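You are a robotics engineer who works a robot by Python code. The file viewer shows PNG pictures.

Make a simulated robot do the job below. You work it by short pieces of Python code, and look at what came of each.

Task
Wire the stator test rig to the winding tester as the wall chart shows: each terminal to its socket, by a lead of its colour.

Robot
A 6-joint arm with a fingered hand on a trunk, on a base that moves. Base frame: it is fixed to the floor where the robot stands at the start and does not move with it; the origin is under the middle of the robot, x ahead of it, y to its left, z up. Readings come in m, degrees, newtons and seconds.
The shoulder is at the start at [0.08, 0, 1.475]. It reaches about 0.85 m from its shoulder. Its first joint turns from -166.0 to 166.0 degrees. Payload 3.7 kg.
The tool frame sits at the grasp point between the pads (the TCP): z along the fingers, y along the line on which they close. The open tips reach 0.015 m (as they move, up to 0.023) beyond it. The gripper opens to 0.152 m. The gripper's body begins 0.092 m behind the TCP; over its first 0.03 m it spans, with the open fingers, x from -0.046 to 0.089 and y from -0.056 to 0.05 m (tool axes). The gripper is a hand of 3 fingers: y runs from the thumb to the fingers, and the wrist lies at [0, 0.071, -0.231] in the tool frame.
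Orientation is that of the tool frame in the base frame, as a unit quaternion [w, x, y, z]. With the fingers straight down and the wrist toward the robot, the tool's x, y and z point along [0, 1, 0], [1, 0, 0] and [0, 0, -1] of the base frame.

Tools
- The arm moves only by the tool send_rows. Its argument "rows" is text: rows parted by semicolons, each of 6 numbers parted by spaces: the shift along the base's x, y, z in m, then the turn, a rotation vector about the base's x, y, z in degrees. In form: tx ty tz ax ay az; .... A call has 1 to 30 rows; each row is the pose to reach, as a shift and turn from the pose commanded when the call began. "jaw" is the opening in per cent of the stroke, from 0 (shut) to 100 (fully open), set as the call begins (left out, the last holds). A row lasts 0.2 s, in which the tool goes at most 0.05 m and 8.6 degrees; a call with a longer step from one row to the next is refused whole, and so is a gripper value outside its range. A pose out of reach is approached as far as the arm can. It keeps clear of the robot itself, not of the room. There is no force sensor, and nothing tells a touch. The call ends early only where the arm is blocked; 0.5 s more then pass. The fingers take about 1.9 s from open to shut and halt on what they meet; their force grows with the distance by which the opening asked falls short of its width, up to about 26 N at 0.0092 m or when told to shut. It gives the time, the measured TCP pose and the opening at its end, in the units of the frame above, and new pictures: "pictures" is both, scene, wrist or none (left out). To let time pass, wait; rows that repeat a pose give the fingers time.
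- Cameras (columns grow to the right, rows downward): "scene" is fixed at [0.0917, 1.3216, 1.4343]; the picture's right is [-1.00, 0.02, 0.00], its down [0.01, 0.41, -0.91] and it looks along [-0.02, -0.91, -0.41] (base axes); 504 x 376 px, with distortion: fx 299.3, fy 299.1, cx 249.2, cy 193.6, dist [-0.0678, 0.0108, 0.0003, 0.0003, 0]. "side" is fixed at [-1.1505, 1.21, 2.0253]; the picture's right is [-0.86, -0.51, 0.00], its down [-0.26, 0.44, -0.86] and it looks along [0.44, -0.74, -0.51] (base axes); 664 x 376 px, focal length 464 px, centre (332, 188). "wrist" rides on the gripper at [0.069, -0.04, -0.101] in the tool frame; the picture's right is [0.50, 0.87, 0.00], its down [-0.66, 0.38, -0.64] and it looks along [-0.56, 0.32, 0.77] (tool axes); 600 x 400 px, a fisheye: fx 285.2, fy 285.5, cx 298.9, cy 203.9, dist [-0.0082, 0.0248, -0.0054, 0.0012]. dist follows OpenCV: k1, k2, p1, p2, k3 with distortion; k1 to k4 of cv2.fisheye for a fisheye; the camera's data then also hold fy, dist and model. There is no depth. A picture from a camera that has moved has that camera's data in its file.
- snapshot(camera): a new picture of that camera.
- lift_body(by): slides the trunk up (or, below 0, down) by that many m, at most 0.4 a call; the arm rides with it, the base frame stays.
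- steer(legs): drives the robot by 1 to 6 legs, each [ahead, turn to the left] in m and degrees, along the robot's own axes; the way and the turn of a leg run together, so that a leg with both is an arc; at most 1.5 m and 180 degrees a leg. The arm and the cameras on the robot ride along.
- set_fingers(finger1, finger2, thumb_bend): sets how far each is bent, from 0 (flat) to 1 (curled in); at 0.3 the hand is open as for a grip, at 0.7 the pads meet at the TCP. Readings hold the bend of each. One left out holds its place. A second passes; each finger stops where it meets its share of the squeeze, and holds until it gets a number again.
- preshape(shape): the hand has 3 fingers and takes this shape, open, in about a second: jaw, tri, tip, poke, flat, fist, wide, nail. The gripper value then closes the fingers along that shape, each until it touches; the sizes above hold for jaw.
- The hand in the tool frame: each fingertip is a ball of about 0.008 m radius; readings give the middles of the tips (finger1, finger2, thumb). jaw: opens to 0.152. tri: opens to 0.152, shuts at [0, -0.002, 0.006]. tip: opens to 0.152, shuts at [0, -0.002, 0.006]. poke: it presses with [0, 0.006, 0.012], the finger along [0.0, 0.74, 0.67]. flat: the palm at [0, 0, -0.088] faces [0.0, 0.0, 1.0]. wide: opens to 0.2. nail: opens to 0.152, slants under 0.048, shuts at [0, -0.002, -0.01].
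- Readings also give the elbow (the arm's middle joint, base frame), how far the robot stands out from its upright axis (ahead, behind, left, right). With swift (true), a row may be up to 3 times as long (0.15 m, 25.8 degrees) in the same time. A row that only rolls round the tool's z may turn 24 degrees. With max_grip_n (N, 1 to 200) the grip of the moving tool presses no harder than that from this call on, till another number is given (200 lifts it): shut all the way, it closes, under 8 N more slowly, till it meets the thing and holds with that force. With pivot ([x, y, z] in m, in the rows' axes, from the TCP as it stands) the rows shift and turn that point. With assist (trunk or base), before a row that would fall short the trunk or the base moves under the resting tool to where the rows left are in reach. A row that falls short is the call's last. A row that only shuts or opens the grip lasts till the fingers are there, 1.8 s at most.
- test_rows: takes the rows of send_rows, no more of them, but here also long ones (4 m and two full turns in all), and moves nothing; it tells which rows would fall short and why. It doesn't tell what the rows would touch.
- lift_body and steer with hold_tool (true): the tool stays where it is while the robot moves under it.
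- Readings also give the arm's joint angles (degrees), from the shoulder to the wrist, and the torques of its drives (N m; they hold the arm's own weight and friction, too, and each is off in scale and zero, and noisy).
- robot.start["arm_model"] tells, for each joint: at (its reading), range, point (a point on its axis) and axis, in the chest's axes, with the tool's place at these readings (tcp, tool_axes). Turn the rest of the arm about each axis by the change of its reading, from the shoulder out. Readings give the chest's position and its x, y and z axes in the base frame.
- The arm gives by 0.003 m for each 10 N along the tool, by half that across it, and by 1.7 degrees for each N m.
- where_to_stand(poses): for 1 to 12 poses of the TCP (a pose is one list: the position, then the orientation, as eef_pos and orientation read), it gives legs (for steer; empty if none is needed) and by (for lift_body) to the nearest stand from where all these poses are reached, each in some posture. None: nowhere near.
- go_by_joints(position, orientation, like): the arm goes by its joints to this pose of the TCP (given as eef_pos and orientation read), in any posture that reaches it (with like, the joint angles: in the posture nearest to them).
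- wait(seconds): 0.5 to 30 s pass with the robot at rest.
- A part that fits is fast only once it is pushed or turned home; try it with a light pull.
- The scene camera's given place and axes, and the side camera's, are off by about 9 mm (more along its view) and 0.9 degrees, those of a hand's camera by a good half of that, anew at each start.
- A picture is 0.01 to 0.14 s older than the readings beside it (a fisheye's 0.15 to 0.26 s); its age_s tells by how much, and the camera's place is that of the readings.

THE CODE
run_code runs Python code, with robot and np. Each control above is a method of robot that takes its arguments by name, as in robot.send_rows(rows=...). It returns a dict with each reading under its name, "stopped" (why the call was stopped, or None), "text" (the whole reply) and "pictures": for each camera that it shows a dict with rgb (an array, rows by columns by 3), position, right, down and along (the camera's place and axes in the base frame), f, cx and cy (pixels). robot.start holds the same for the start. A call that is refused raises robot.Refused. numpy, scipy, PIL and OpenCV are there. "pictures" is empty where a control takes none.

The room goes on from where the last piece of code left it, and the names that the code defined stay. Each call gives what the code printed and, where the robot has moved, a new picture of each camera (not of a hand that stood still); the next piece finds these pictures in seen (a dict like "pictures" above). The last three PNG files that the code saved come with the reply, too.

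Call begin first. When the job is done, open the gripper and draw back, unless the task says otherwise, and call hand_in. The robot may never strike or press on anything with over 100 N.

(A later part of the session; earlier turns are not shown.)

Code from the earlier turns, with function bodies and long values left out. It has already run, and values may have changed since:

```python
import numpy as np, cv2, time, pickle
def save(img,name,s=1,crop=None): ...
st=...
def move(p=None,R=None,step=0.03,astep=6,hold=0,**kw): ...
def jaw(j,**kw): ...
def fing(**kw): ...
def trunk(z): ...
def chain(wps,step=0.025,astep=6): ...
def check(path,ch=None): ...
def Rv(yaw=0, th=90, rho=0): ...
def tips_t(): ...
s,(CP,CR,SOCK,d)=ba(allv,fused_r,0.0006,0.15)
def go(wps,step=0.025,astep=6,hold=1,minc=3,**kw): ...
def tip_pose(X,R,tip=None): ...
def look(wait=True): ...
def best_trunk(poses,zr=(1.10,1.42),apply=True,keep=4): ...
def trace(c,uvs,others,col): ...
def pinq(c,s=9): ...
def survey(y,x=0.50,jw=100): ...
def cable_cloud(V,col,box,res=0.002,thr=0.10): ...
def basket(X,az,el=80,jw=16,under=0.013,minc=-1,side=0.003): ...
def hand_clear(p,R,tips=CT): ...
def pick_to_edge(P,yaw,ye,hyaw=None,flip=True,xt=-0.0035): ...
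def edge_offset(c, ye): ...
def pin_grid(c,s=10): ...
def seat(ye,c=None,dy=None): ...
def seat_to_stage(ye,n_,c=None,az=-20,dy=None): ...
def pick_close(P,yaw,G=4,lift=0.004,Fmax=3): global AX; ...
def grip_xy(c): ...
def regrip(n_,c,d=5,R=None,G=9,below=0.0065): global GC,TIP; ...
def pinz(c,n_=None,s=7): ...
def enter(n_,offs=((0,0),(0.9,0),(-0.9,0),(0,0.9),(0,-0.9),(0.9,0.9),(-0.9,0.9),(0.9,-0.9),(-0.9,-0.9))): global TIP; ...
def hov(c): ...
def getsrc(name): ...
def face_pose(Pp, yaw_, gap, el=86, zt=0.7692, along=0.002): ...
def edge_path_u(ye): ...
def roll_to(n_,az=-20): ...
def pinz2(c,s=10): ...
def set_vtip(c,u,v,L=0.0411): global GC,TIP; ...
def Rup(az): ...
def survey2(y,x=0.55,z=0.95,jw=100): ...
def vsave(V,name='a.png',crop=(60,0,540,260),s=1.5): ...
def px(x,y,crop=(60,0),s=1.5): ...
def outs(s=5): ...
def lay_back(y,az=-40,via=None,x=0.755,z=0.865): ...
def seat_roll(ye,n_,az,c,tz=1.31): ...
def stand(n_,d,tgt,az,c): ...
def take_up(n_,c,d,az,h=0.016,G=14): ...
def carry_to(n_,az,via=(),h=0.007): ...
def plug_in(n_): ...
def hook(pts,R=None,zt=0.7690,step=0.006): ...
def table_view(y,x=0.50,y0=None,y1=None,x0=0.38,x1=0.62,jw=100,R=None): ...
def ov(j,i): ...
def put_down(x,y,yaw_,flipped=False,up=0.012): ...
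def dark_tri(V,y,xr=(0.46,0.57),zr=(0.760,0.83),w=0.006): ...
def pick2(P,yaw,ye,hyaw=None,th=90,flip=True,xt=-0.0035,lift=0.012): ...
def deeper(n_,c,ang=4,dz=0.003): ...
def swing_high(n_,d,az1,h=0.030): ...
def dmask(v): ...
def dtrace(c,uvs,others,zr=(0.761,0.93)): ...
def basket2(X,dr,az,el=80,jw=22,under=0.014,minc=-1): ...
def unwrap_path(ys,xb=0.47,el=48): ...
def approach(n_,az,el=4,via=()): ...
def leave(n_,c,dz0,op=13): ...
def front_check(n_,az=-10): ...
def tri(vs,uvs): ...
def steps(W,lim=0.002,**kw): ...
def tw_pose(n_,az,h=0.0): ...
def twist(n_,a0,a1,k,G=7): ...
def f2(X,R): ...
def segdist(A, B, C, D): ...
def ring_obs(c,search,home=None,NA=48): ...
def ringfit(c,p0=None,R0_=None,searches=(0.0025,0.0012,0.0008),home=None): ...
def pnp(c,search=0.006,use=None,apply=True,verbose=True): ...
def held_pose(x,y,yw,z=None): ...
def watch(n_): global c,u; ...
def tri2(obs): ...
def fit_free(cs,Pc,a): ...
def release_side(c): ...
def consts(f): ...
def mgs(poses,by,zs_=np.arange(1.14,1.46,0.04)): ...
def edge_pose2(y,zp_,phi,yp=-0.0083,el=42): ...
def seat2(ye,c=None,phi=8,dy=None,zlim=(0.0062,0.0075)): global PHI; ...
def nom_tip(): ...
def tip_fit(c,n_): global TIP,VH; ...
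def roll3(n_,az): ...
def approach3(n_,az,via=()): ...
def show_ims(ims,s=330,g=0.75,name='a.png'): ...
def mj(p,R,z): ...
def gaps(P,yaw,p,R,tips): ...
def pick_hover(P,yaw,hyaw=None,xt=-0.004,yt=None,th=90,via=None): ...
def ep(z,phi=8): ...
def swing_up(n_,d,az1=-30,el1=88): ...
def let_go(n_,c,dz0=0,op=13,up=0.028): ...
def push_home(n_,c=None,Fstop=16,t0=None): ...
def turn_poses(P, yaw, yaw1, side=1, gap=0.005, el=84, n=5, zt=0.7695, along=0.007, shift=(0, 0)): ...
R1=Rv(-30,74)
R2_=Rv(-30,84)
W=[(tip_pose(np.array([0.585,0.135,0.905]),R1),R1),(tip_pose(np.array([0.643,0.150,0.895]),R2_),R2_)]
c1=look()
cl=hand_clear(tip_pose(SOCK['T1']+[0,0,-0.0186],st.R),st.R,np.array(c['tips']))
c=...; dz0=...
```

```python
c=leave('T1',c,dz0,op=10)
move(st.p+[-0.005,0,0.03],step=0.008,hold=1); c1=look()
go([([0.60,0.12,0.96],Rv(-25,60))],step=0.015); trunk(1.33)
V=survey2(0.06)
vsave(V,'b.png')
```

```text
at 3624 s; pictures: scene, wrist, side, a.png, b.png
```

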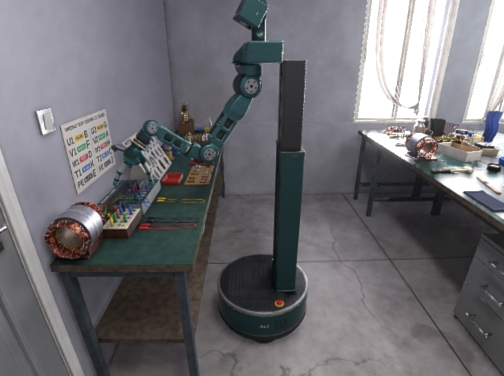

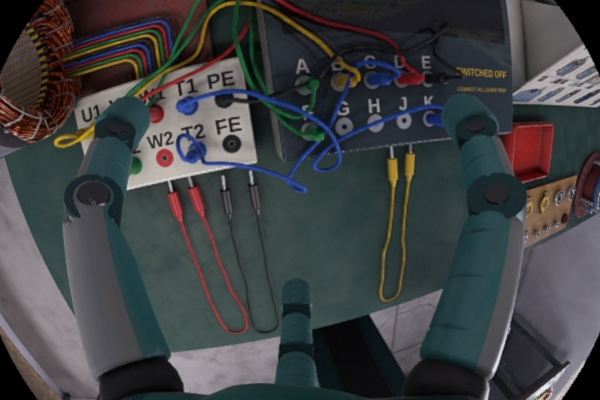

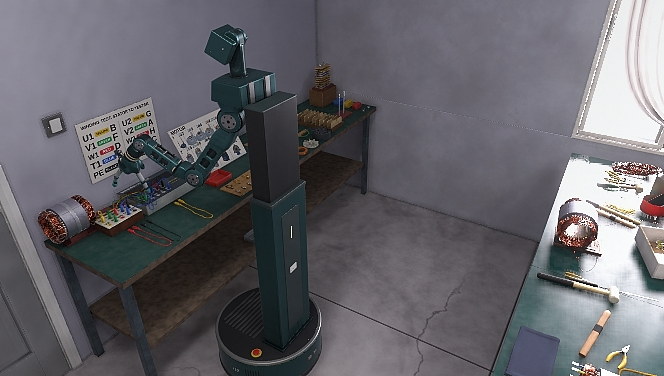

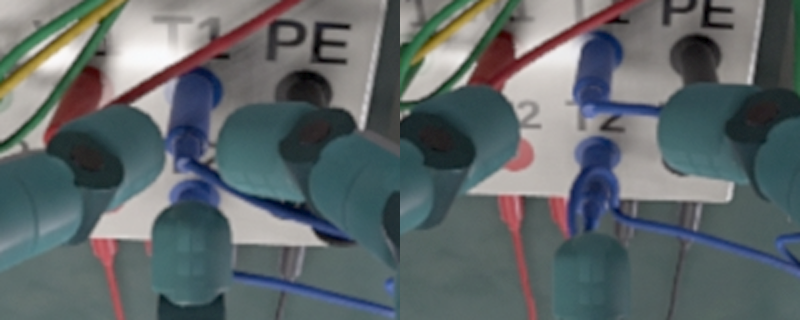

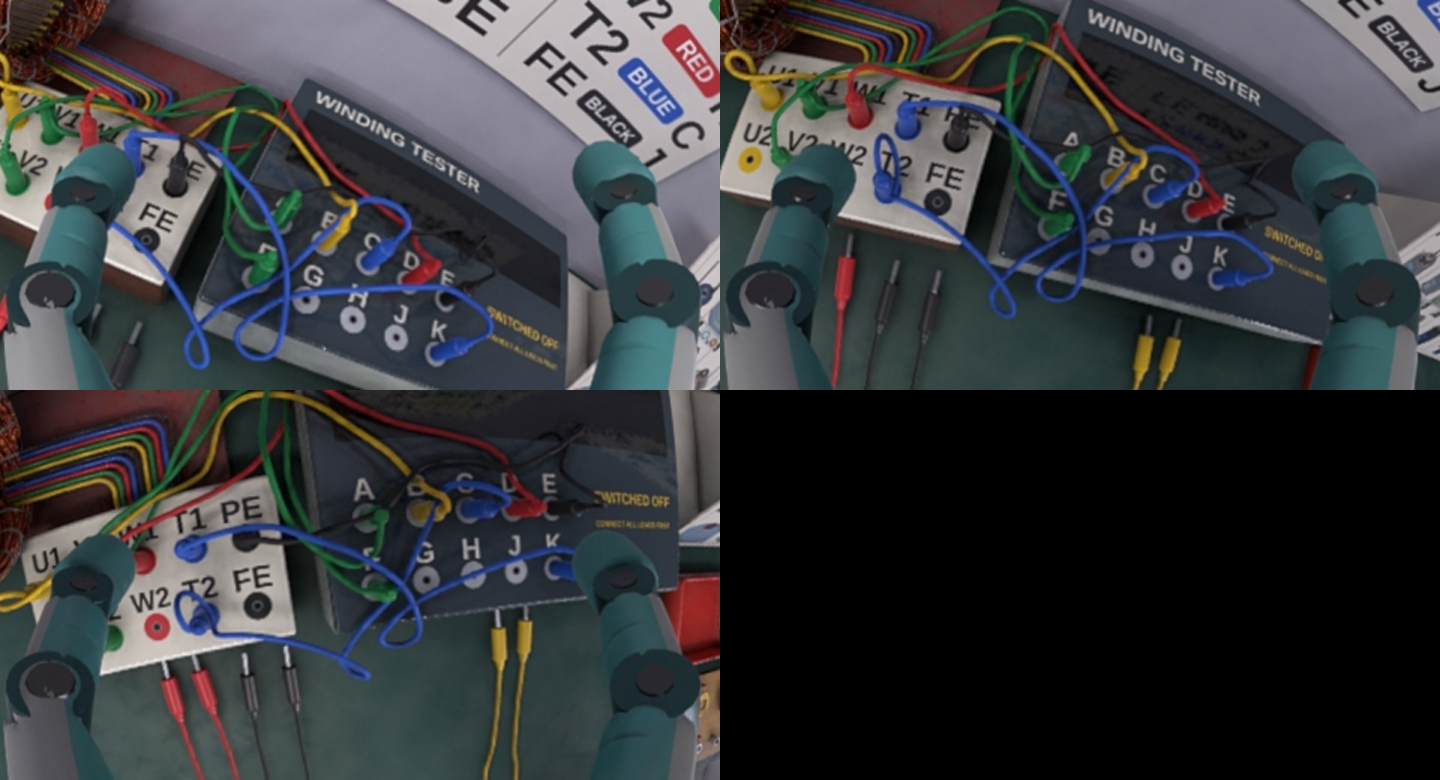

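```python
uv1=[(195,101),(225,92),(260,99),(290,111),(315,123),(333,141),(339,158),(328,170),(316,163),(323,150),(345,136),(375,123),(410,110),(435,106)]
C1=trace(V[2],uv1,V[:2],'blue')
uv2=[(207,163),(230,165),(260,172),(285,179),(303,191),(293,187),(291,178),(305,158),(320,140),(332,115),(343,92)]
C2=trace(V[2],uv2,V[:2],'blue')
```

```text
(195, 101) [([0.6442, 0.1425, 0.8533], 0.22), ([0.6457, 0.15, 0.8064], 0.2)]
(225, 92) [([0.6476, 0.1193, 0.8279], 0.01)]
(260, 99) [([0.6363, 0.0927, 0.8687], 0.22)]
(290, 111) [([0.6241, 0.0723, 0.8714], 0.24)]
(315, 123) [([0.6116, 0.0527, 0.8641], 0.23), ([0.6009, 0.0304, 0.7724], 0.23)]
(333, 141) [([0.5887, 0.0292, 0.8301], 0.28), ([0.5926, 0.0355, 0.8508], 0.25)]
(339, 158) [([0.5834, 0.0396, 0.8757], 0.25), ([0.5779, 0.0327, 0.8545], 0.25)]
(328, 170) [([0.556, 0.0317, 0.8112], 0.23), ([0.5859, 0.0591, 0.9113], 0.23)]
(316, 163) [([0.5611, 0.0398, 0.7955], 0.23), ([0.5688, 0.0464, 0.8242], 0.2)]
(323, 150) [([0.5807, 0.0387, 0.8259], 0.25), ([0.5957, 0.0567, 0.8945], 0.22)]
(345, 136) [([0.5938, 0.0208, 0.841], 0.24)]
(375, 123) [([0.6039, -0.0051, 0.8512], 0.22), ([0.613, 0.0254, 0.9147], 0.21)]
(410, 110) [([0.6143, -0.0346, 0.8641], 0.23)]
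(435, 106) [([0.6106, -0.1132, 0.7992], 0.28), ([0.6176, -0.0549, 0.8745], 0.24)]
(207, 163) [([0.6089, 0.1293, 0.9358], 0.16)]
(230, 165) [([0.585, 0.1252, 0.8406], 0.22)]
(260, 172) [([0.5741, 0.1007, 0.8415], 0.22)]
(285, 179) [([0.5615, 0.0792, 0.8344], 0.24)]
(303, 191) [([0.5395, 0.0607, 0.8141], 0.25), ([0.5462, 0.0638, 0.8326], 0.23)]
(293, 187) [([0.5545, 0.0737, 0.84], 0.24), ([0.5421, 0.0689, 0.8039], 0.22)]
(291, 178) [([0.5575, 0.0719, 0.8213], 0.26), ([0.5446, 0.0664, 0.779], 0.22)]
(305, 158) [([0.5773, 0.058, 0.8323], 0.23)]
(320, 140) [([0.6012, 0.0554, 0.8843], 0.23), ([0.5924, 0.043, 0.8356], 0.2)]
(332, 115) [([0.6136, 0.0296, 0.8364], 0.24), ([0.6135, 0.0292, 0.835], 0.24)]
(343, 92) [([0.6335, 0.0206, 0.8463], 0.17)]
at 3624 s; pictures: none, as the robot has not moved
```

```python
X=np.array([0.602,0.0,0.8495])
ims=basket2(X,-70,-10,el=78,jw=15,under=0.012)
show_ims(ims,400,0.7)
```

```text
gap 14.4 offset -3.2
[[5.5, 4.2, 9.3], [-7.4, 3.1, 7.2], [-0.4, -7.1, 7.5]]
at 3632 s; pictures: scene, wrist, side, a.png
```

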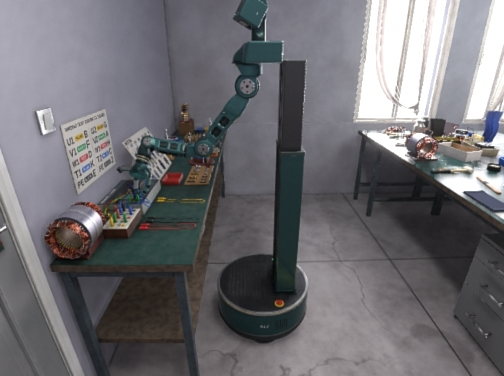

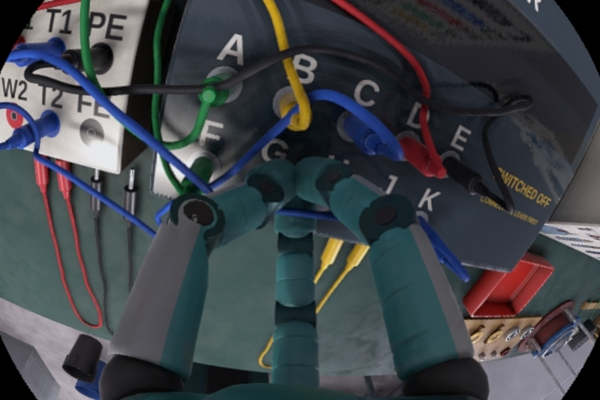

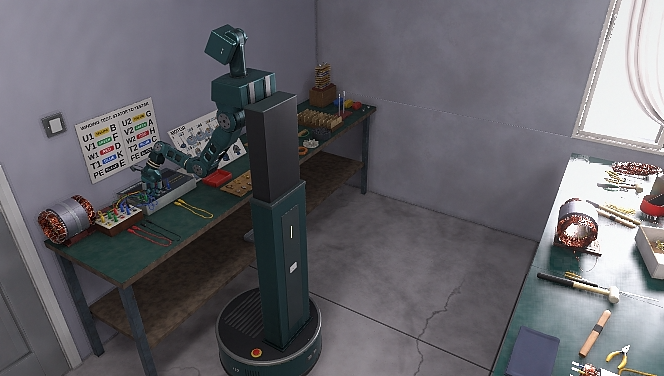

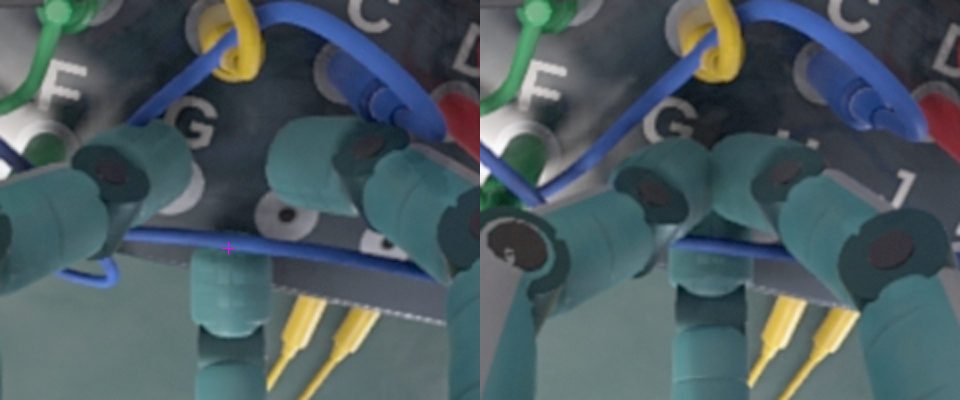

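```python
ims=[]
for p,R in [([0.60,0.0,0.885],Rv(-20,65)),([0.61,0.005,0.925],Rv(-28,52)),([0.635,0.012,0.95],Rv(-30,50)),([0.665,0.02,0.965],Rv(-30,50))]:
    go([(p,R)],step=0.012); c=look(); ims.append(c['rgb']); print(p,((np.array(st.r['eef_pos'])-st.p)*1000).round(1),tips_t())
save(np.vstack([np.hstack(ims[:2]),np.hstack(ims[2:])]),'a.png'); save(outs(),'b.png')
```

```text
[0.6, 0.0, 0.885] [-0.8  0.6  2.2] [[5.5, 4.2, 9.3], [-5.8, 4.2, 7.8], [-0.4, -7.1, 7.5]]
[0.61, 0.005, 0.925] [-1.3  0.8 -0.1] [[5.5, 4.2, 9.3], [-5.8, 4.2, 7.8], [-0.4, -7.1, 7.5]]
[0.635, 0.012, 0.95] [-0.4  0.   0.6] [[5.5, 4.2, 9.3], [-5.8, 4.2, 7.8], [-0.4, -7.1, 7.5]]
[0.665, 0.02, 0.965] [-0.8  0.5  0.4] [[5.5, 4.2, 9.3], [-5.8, 4.2, 7.8], [-0.4, -7.1, 7.5]]
at 3642 s; pictures: scene, wrist, side, a.png, b.png
```

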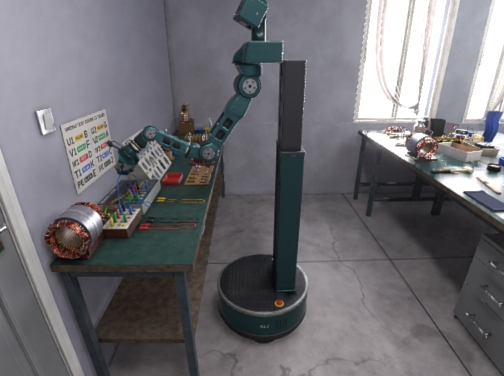

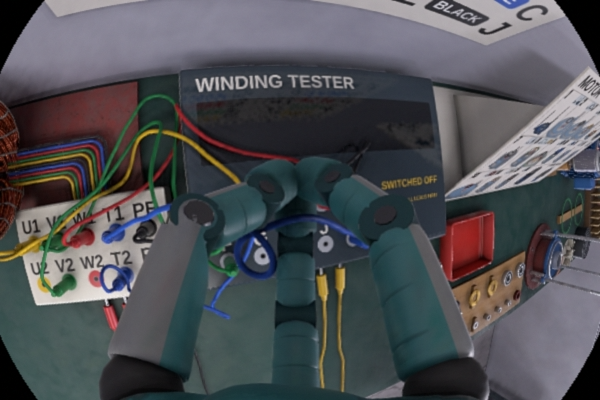

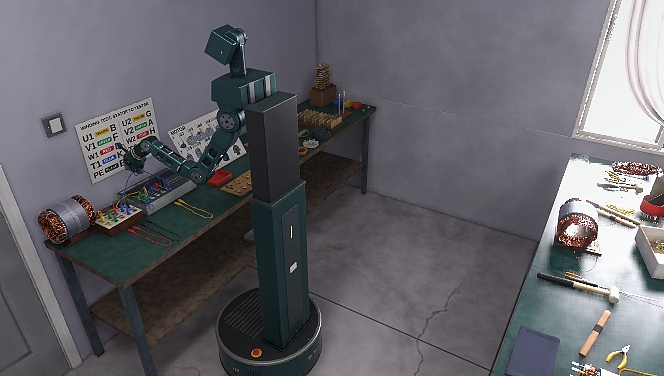

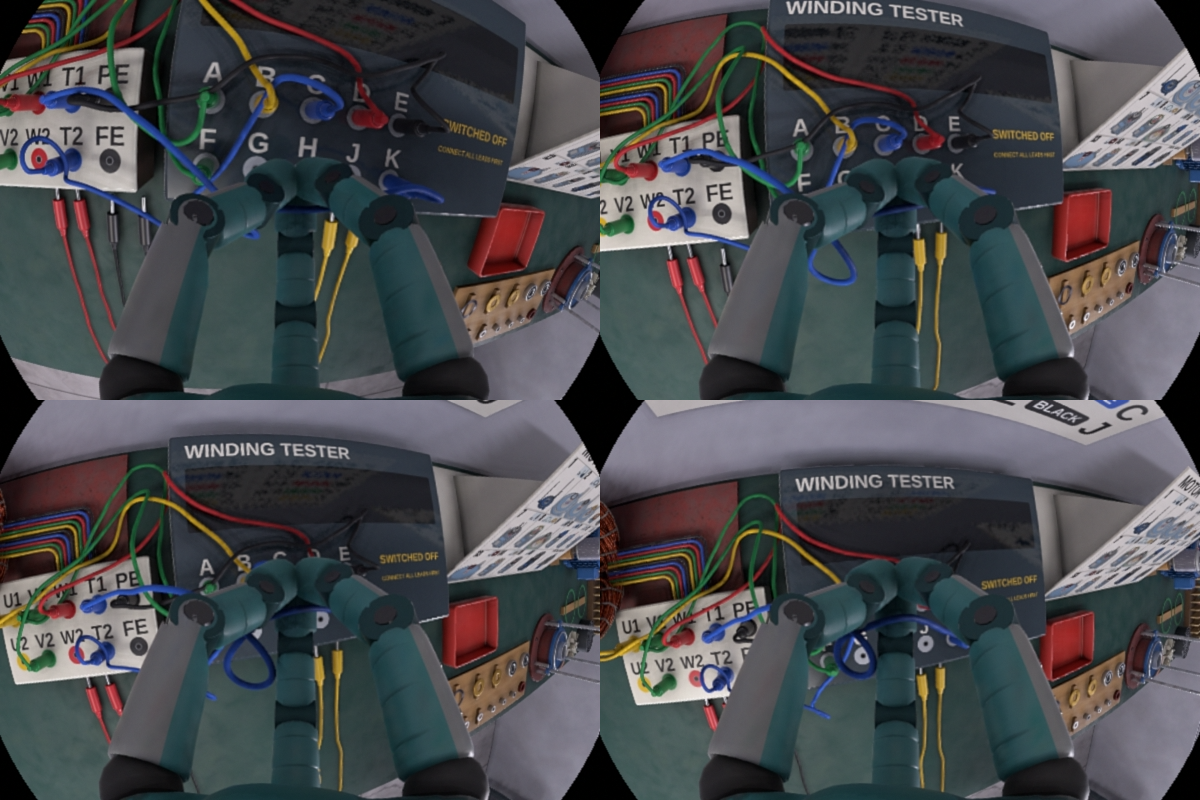

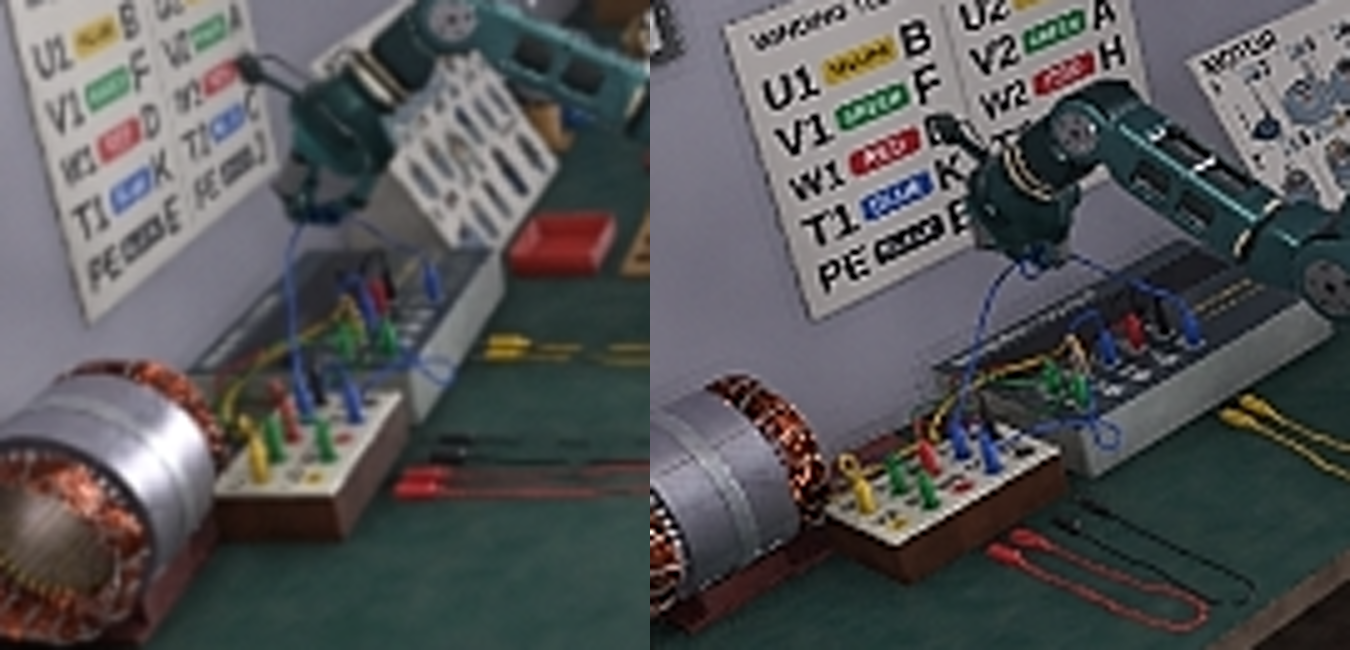

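```python
trunk(1.27)
ims=[]
for p,R in [([0.70,0.015,0.94],Rv(-30,52)),([0.722,0.01,0.905],Rv(-30,56)),([0.727,0.01,0.885],Rv(-30,60))]:
    try: go([(p,R)],step=0.012)
    except RuntimeError as e: print(e); break
    print(p,((np.array(st.r['eef_pos'])-st.p)*1000).round(1))
c=look(); ims.append(c['rgb']); o1=outs()
T25=np.array([[0.03,0.018,0.006],[-0.03,0.018,0.006],[0,-0.035,0.006]]); print(hand_clear(st.p,st.R,T25))
jaw(28); c=look(); ims.append(c['rgb'])
save(np.hstack(ims),'a.png'); save(np.vstack([o1,outs()]),'b.png')
```

```text
[0.7, 0.015, 0.94] [-0.8 -0.3 -1. ]
[0.722, 0.01, 0.905] [-0.9  0.6 -0.7]
[0.727, 0.01, 0.885] [-0.9  0.9 -0.7]
(26.2, 'mid1', 'plug')
at 3651 s; pictures: scene, wrist, side, a.png, b.png
```

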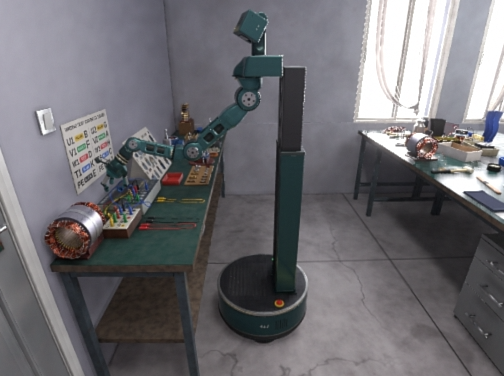

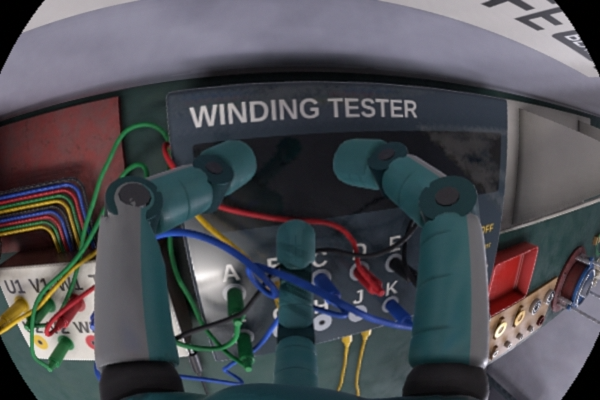

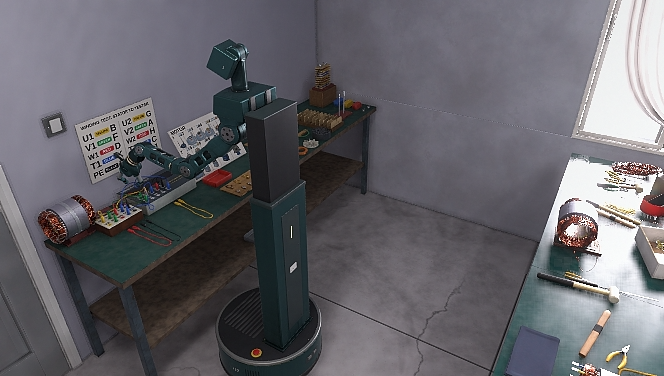

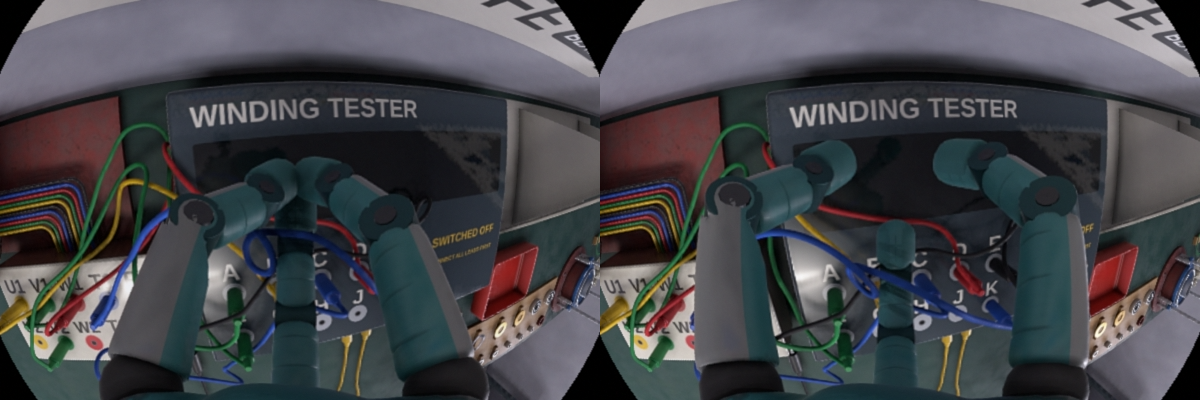

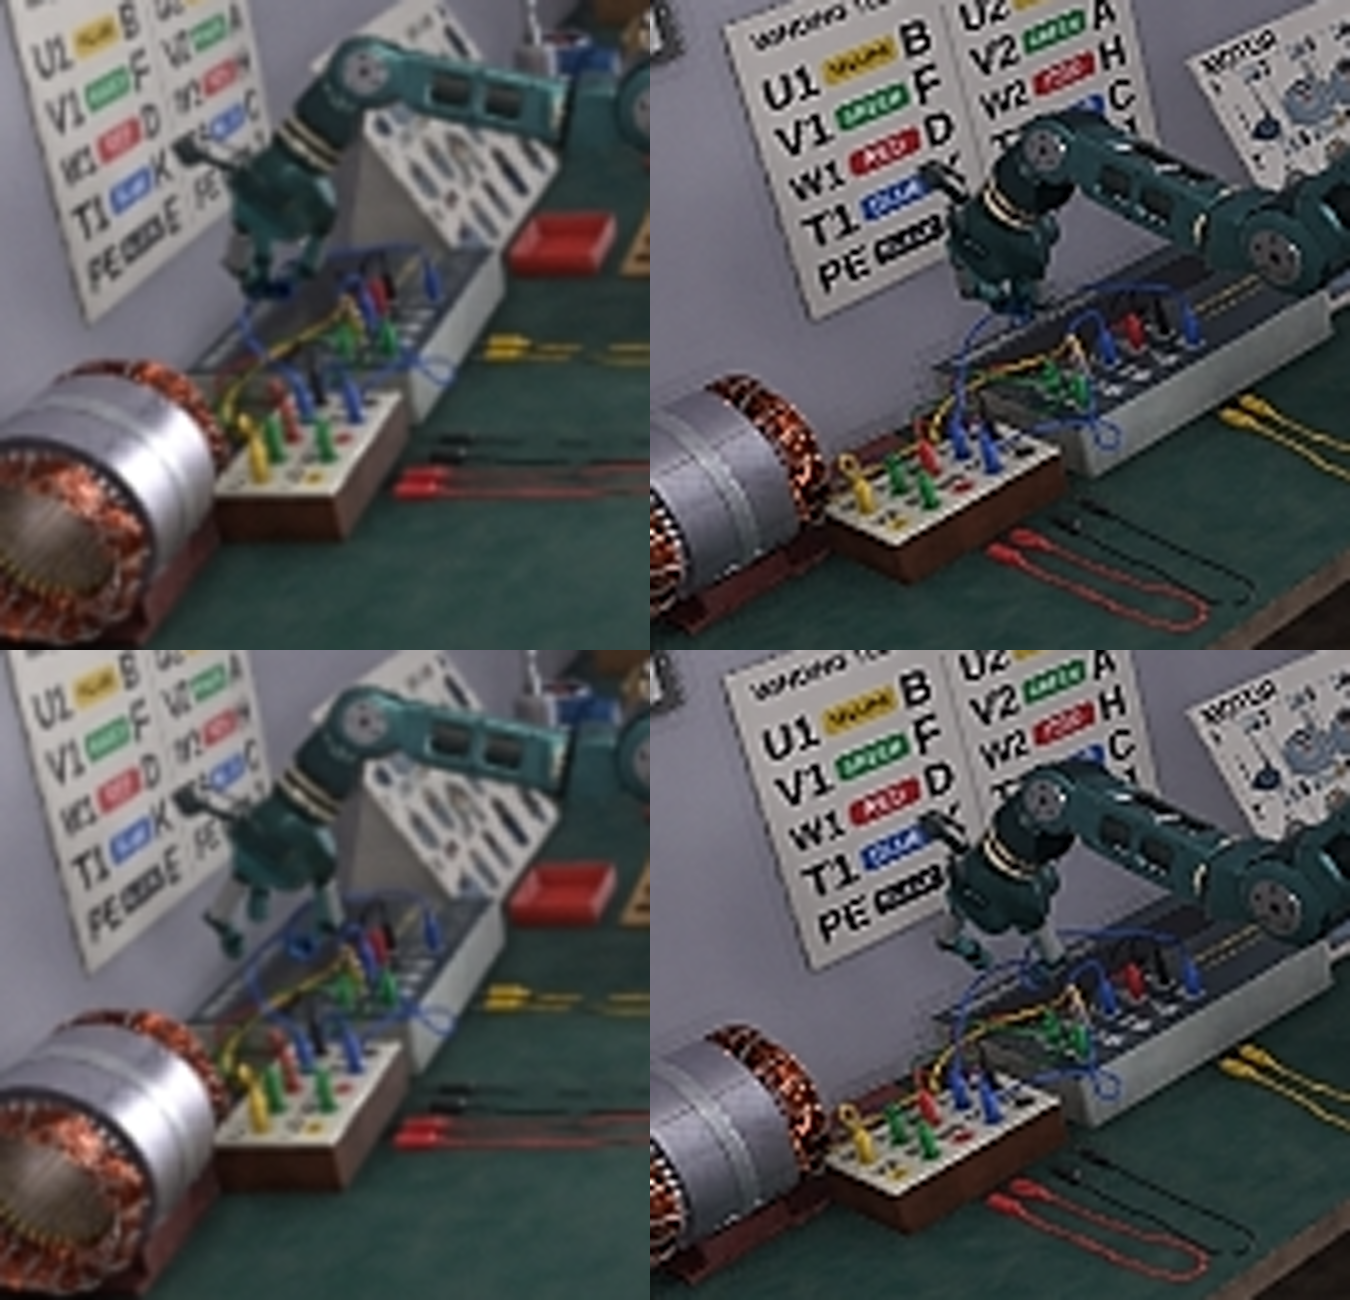

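```python
ims=[]
for p,R in [([0.748,0.008,0.88],Rv(-30,58))]:
    go([(p,R)],step=0.01); print(p,((np.array(st.r['eef_pos'])-st.p)*1000).round(1))
c=look(); ims.append(c['rgb'])
go([([0.735,0.008,0.91],Rv(-30,62)),([0.71,0.008,0.95],Rv(-30,66))],step=0.01); c=look(); ims.append(c['rgb'])
save(np.hstack(ims),'a.png'); save(outs(),'b.png')
```

```text
[0.748, 0.008, 0.88] [-0.9  1.1 -0.6]
at 3655 s; pictures: scene, wrist, side, a.png, b.png
```

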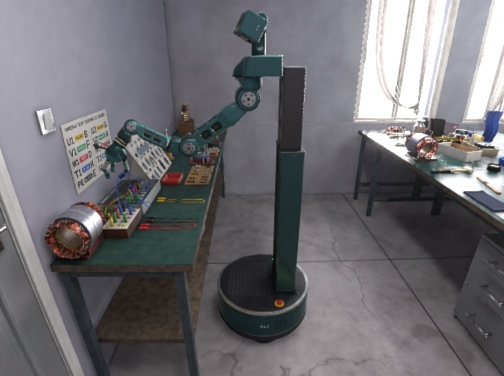

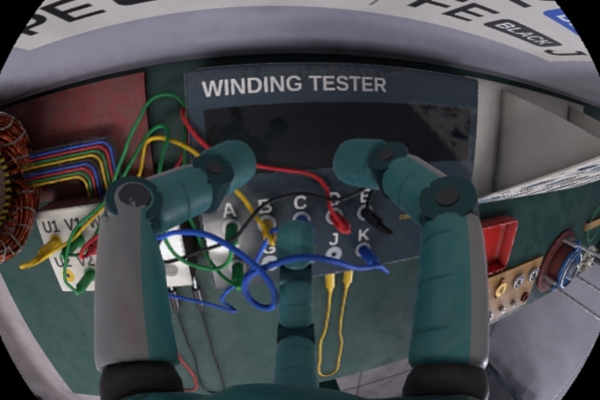

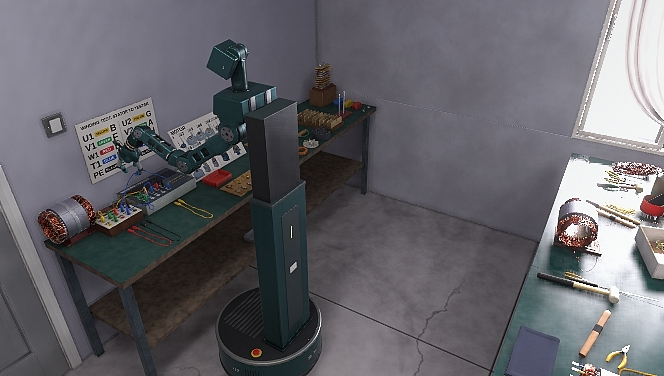

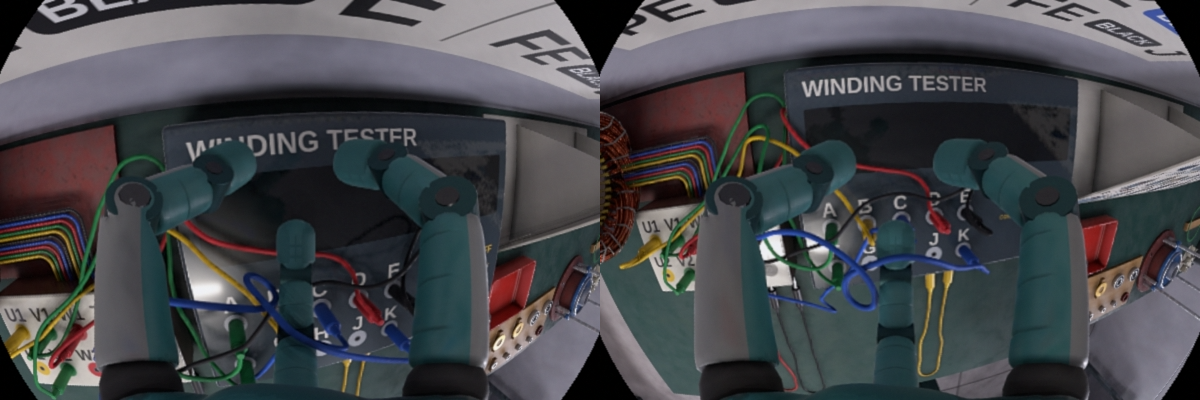

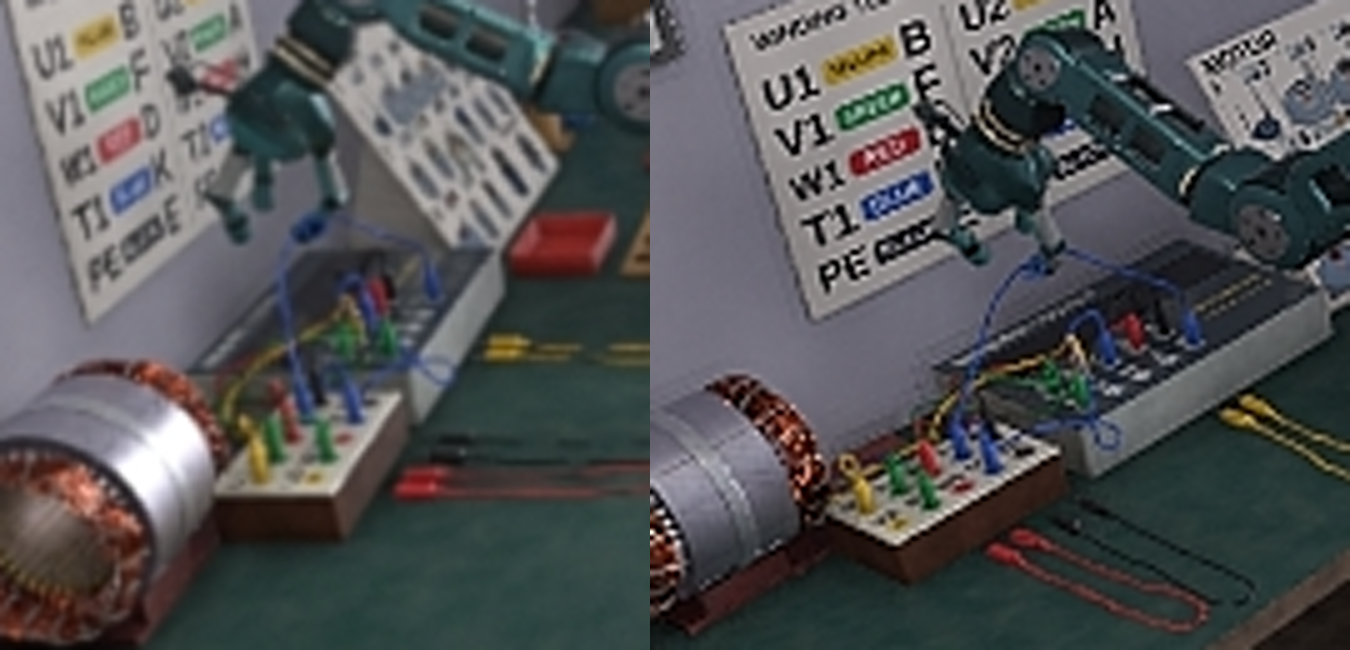

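```python
go([([0.735,0.008,0.945],Rv(-30,66))],step=0.01)
fing(finger2=0.40); c=look(); ims=[c['rgb']]
fing(finger2=0.17); c=look(); ims.append(c['rgb']); o1=outs()
go([([0.725,0.008,0.99],Rv(-30,66))],step=0.01); c=look(); ims.append(c['rgb'])
save(np.hstack(ims),'a.png'); save(np.vstack([o1,outs()]),'b.png')
```

```text
at 3662 s; pictures: scene, wrist, side, a.png, b.png
```

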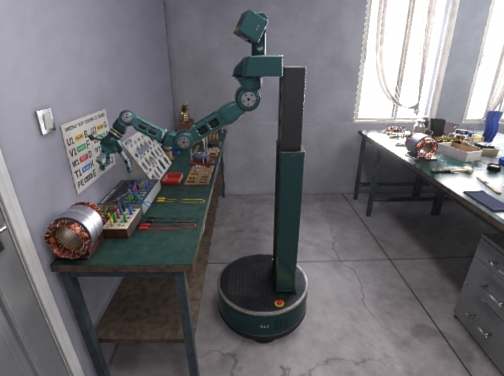

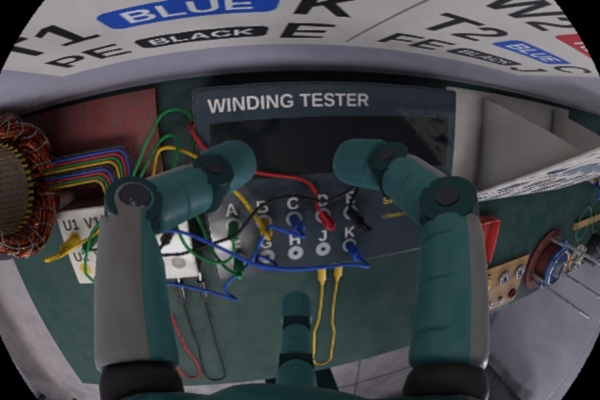

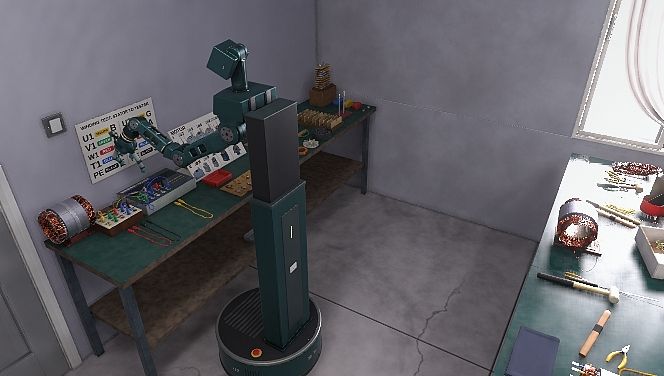

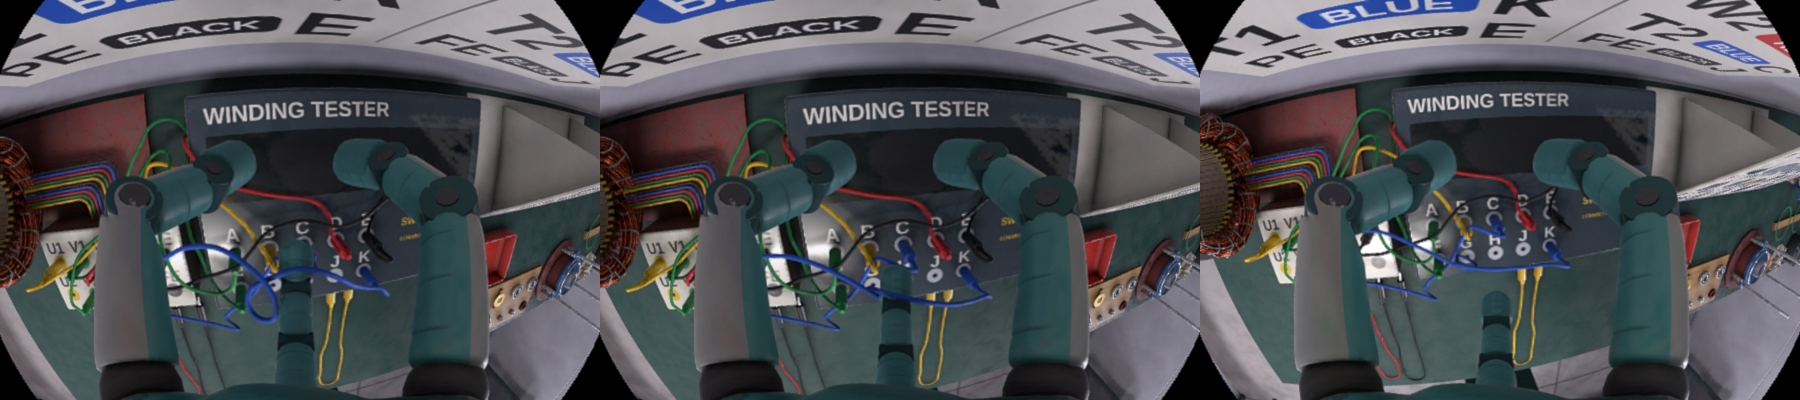

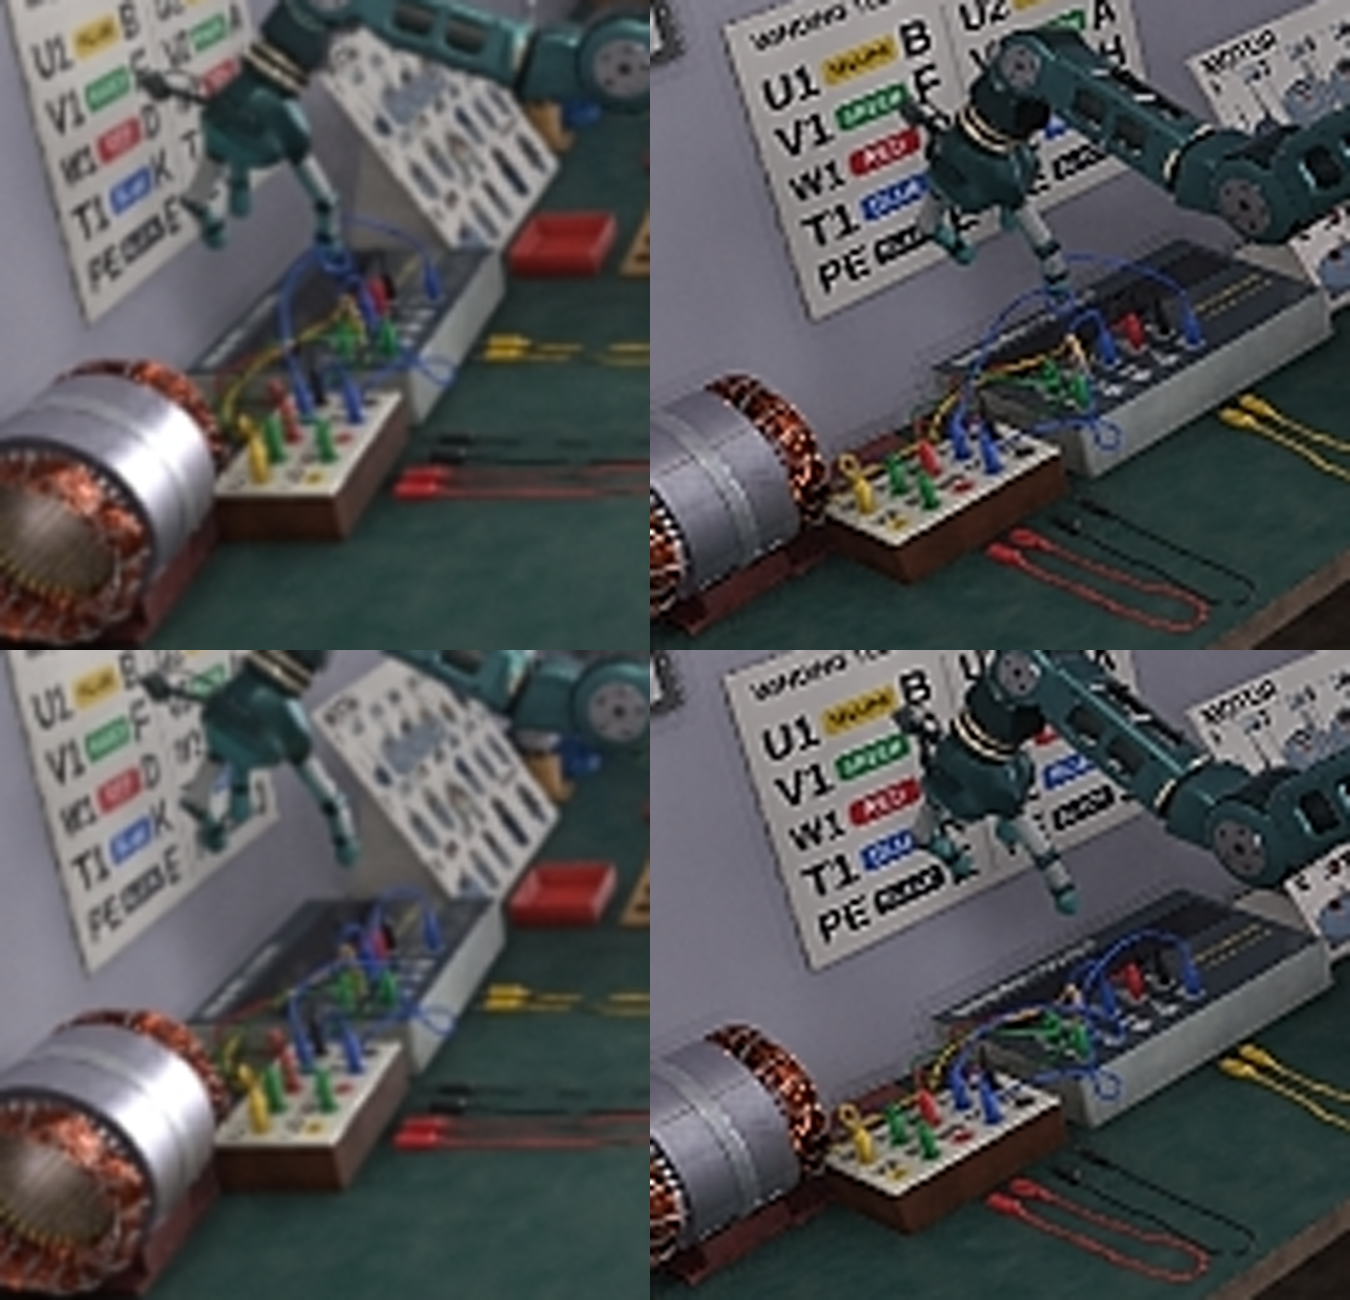

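```python
jaw(60); go([([0.62,0.03,0.98],Rv(-25,55))],step=0.025); trunk(1.33)
V=survey2(0.04)
vsave(V,'b.png')
```

```text
at 3672 s; pictures: scene, wrist, side, b.png
```

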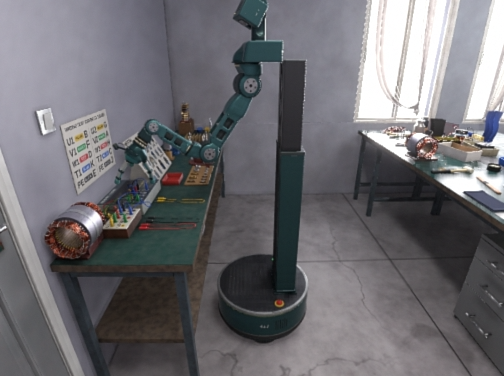

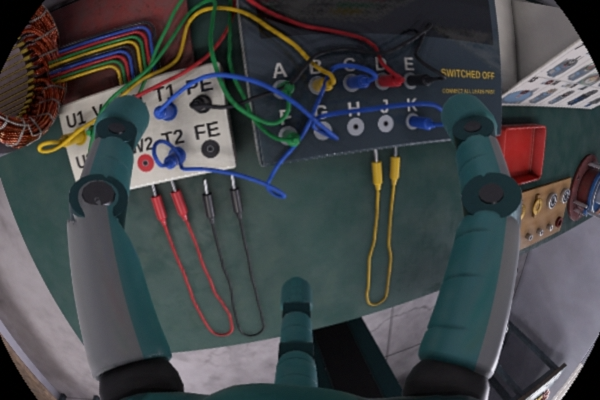

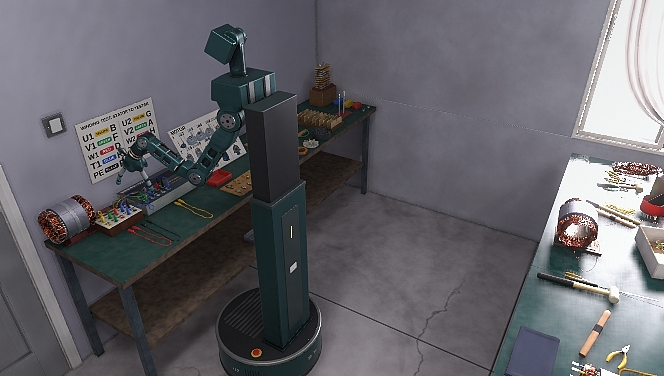

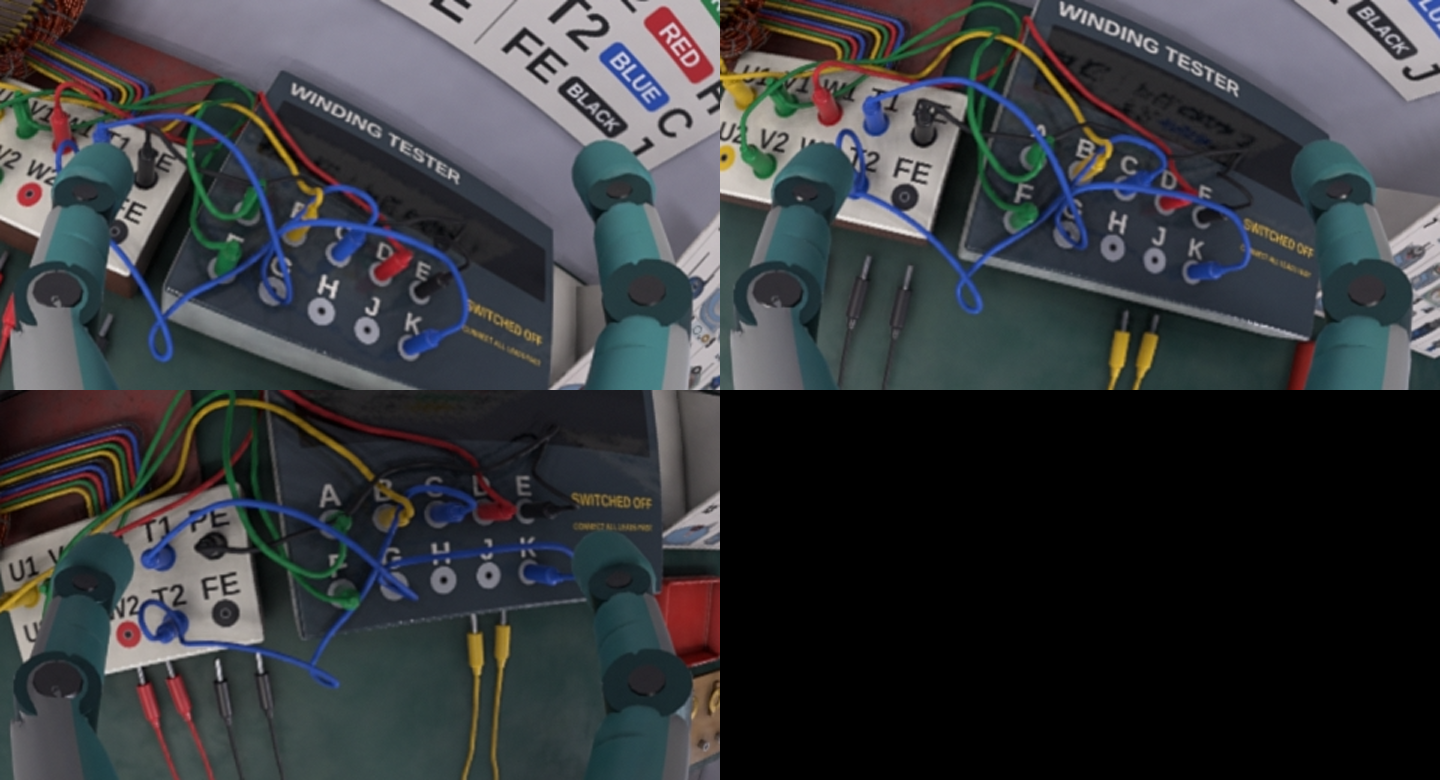

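```python
uv2=[(200,170),(225,174),(250,179),(266,184)]
C2=trace(V[2],uv2,V[:2],'blue')
```

```text
(200, 170) [([0.5864, 0.1308, 0.841], 0.06)]
(225, 174) [([0.5791, 0.1097, 0.8433], 0.21)]
(250, 179) [([0.5688, 0.0892, 0.8371], 0.24)]
(266, 184) [([0.5594, 0.0755, 0.8301], 0.24), ([0.5507, 0.0742, 0.8014], 0.21)]
at 3672 s; pictures: none, as the robot has not moved
```

```python
X=np.array([0.572,0.096,0.8395])
R=Rv(-52,76); best_trunk([(X,R),(X+[0,0,0.06],R),(st.p,st.R)],zr=(1.25,1.45))
ims=basket2(X,-115,-52,el=76,jw=15,under=0.011)
show_ims(ims,400,0.7)
```

```text
trunk 1.33 margin 13 (now 1.33: 13)
gap 27.9 offset -4.2
[[7.3, 4.3, 7.9], [-6.8, 5.0, 7.5], [-0.1, -5.6, 6.7]]
at 3681 s; pictures: scene, wrist, side, a.png
```

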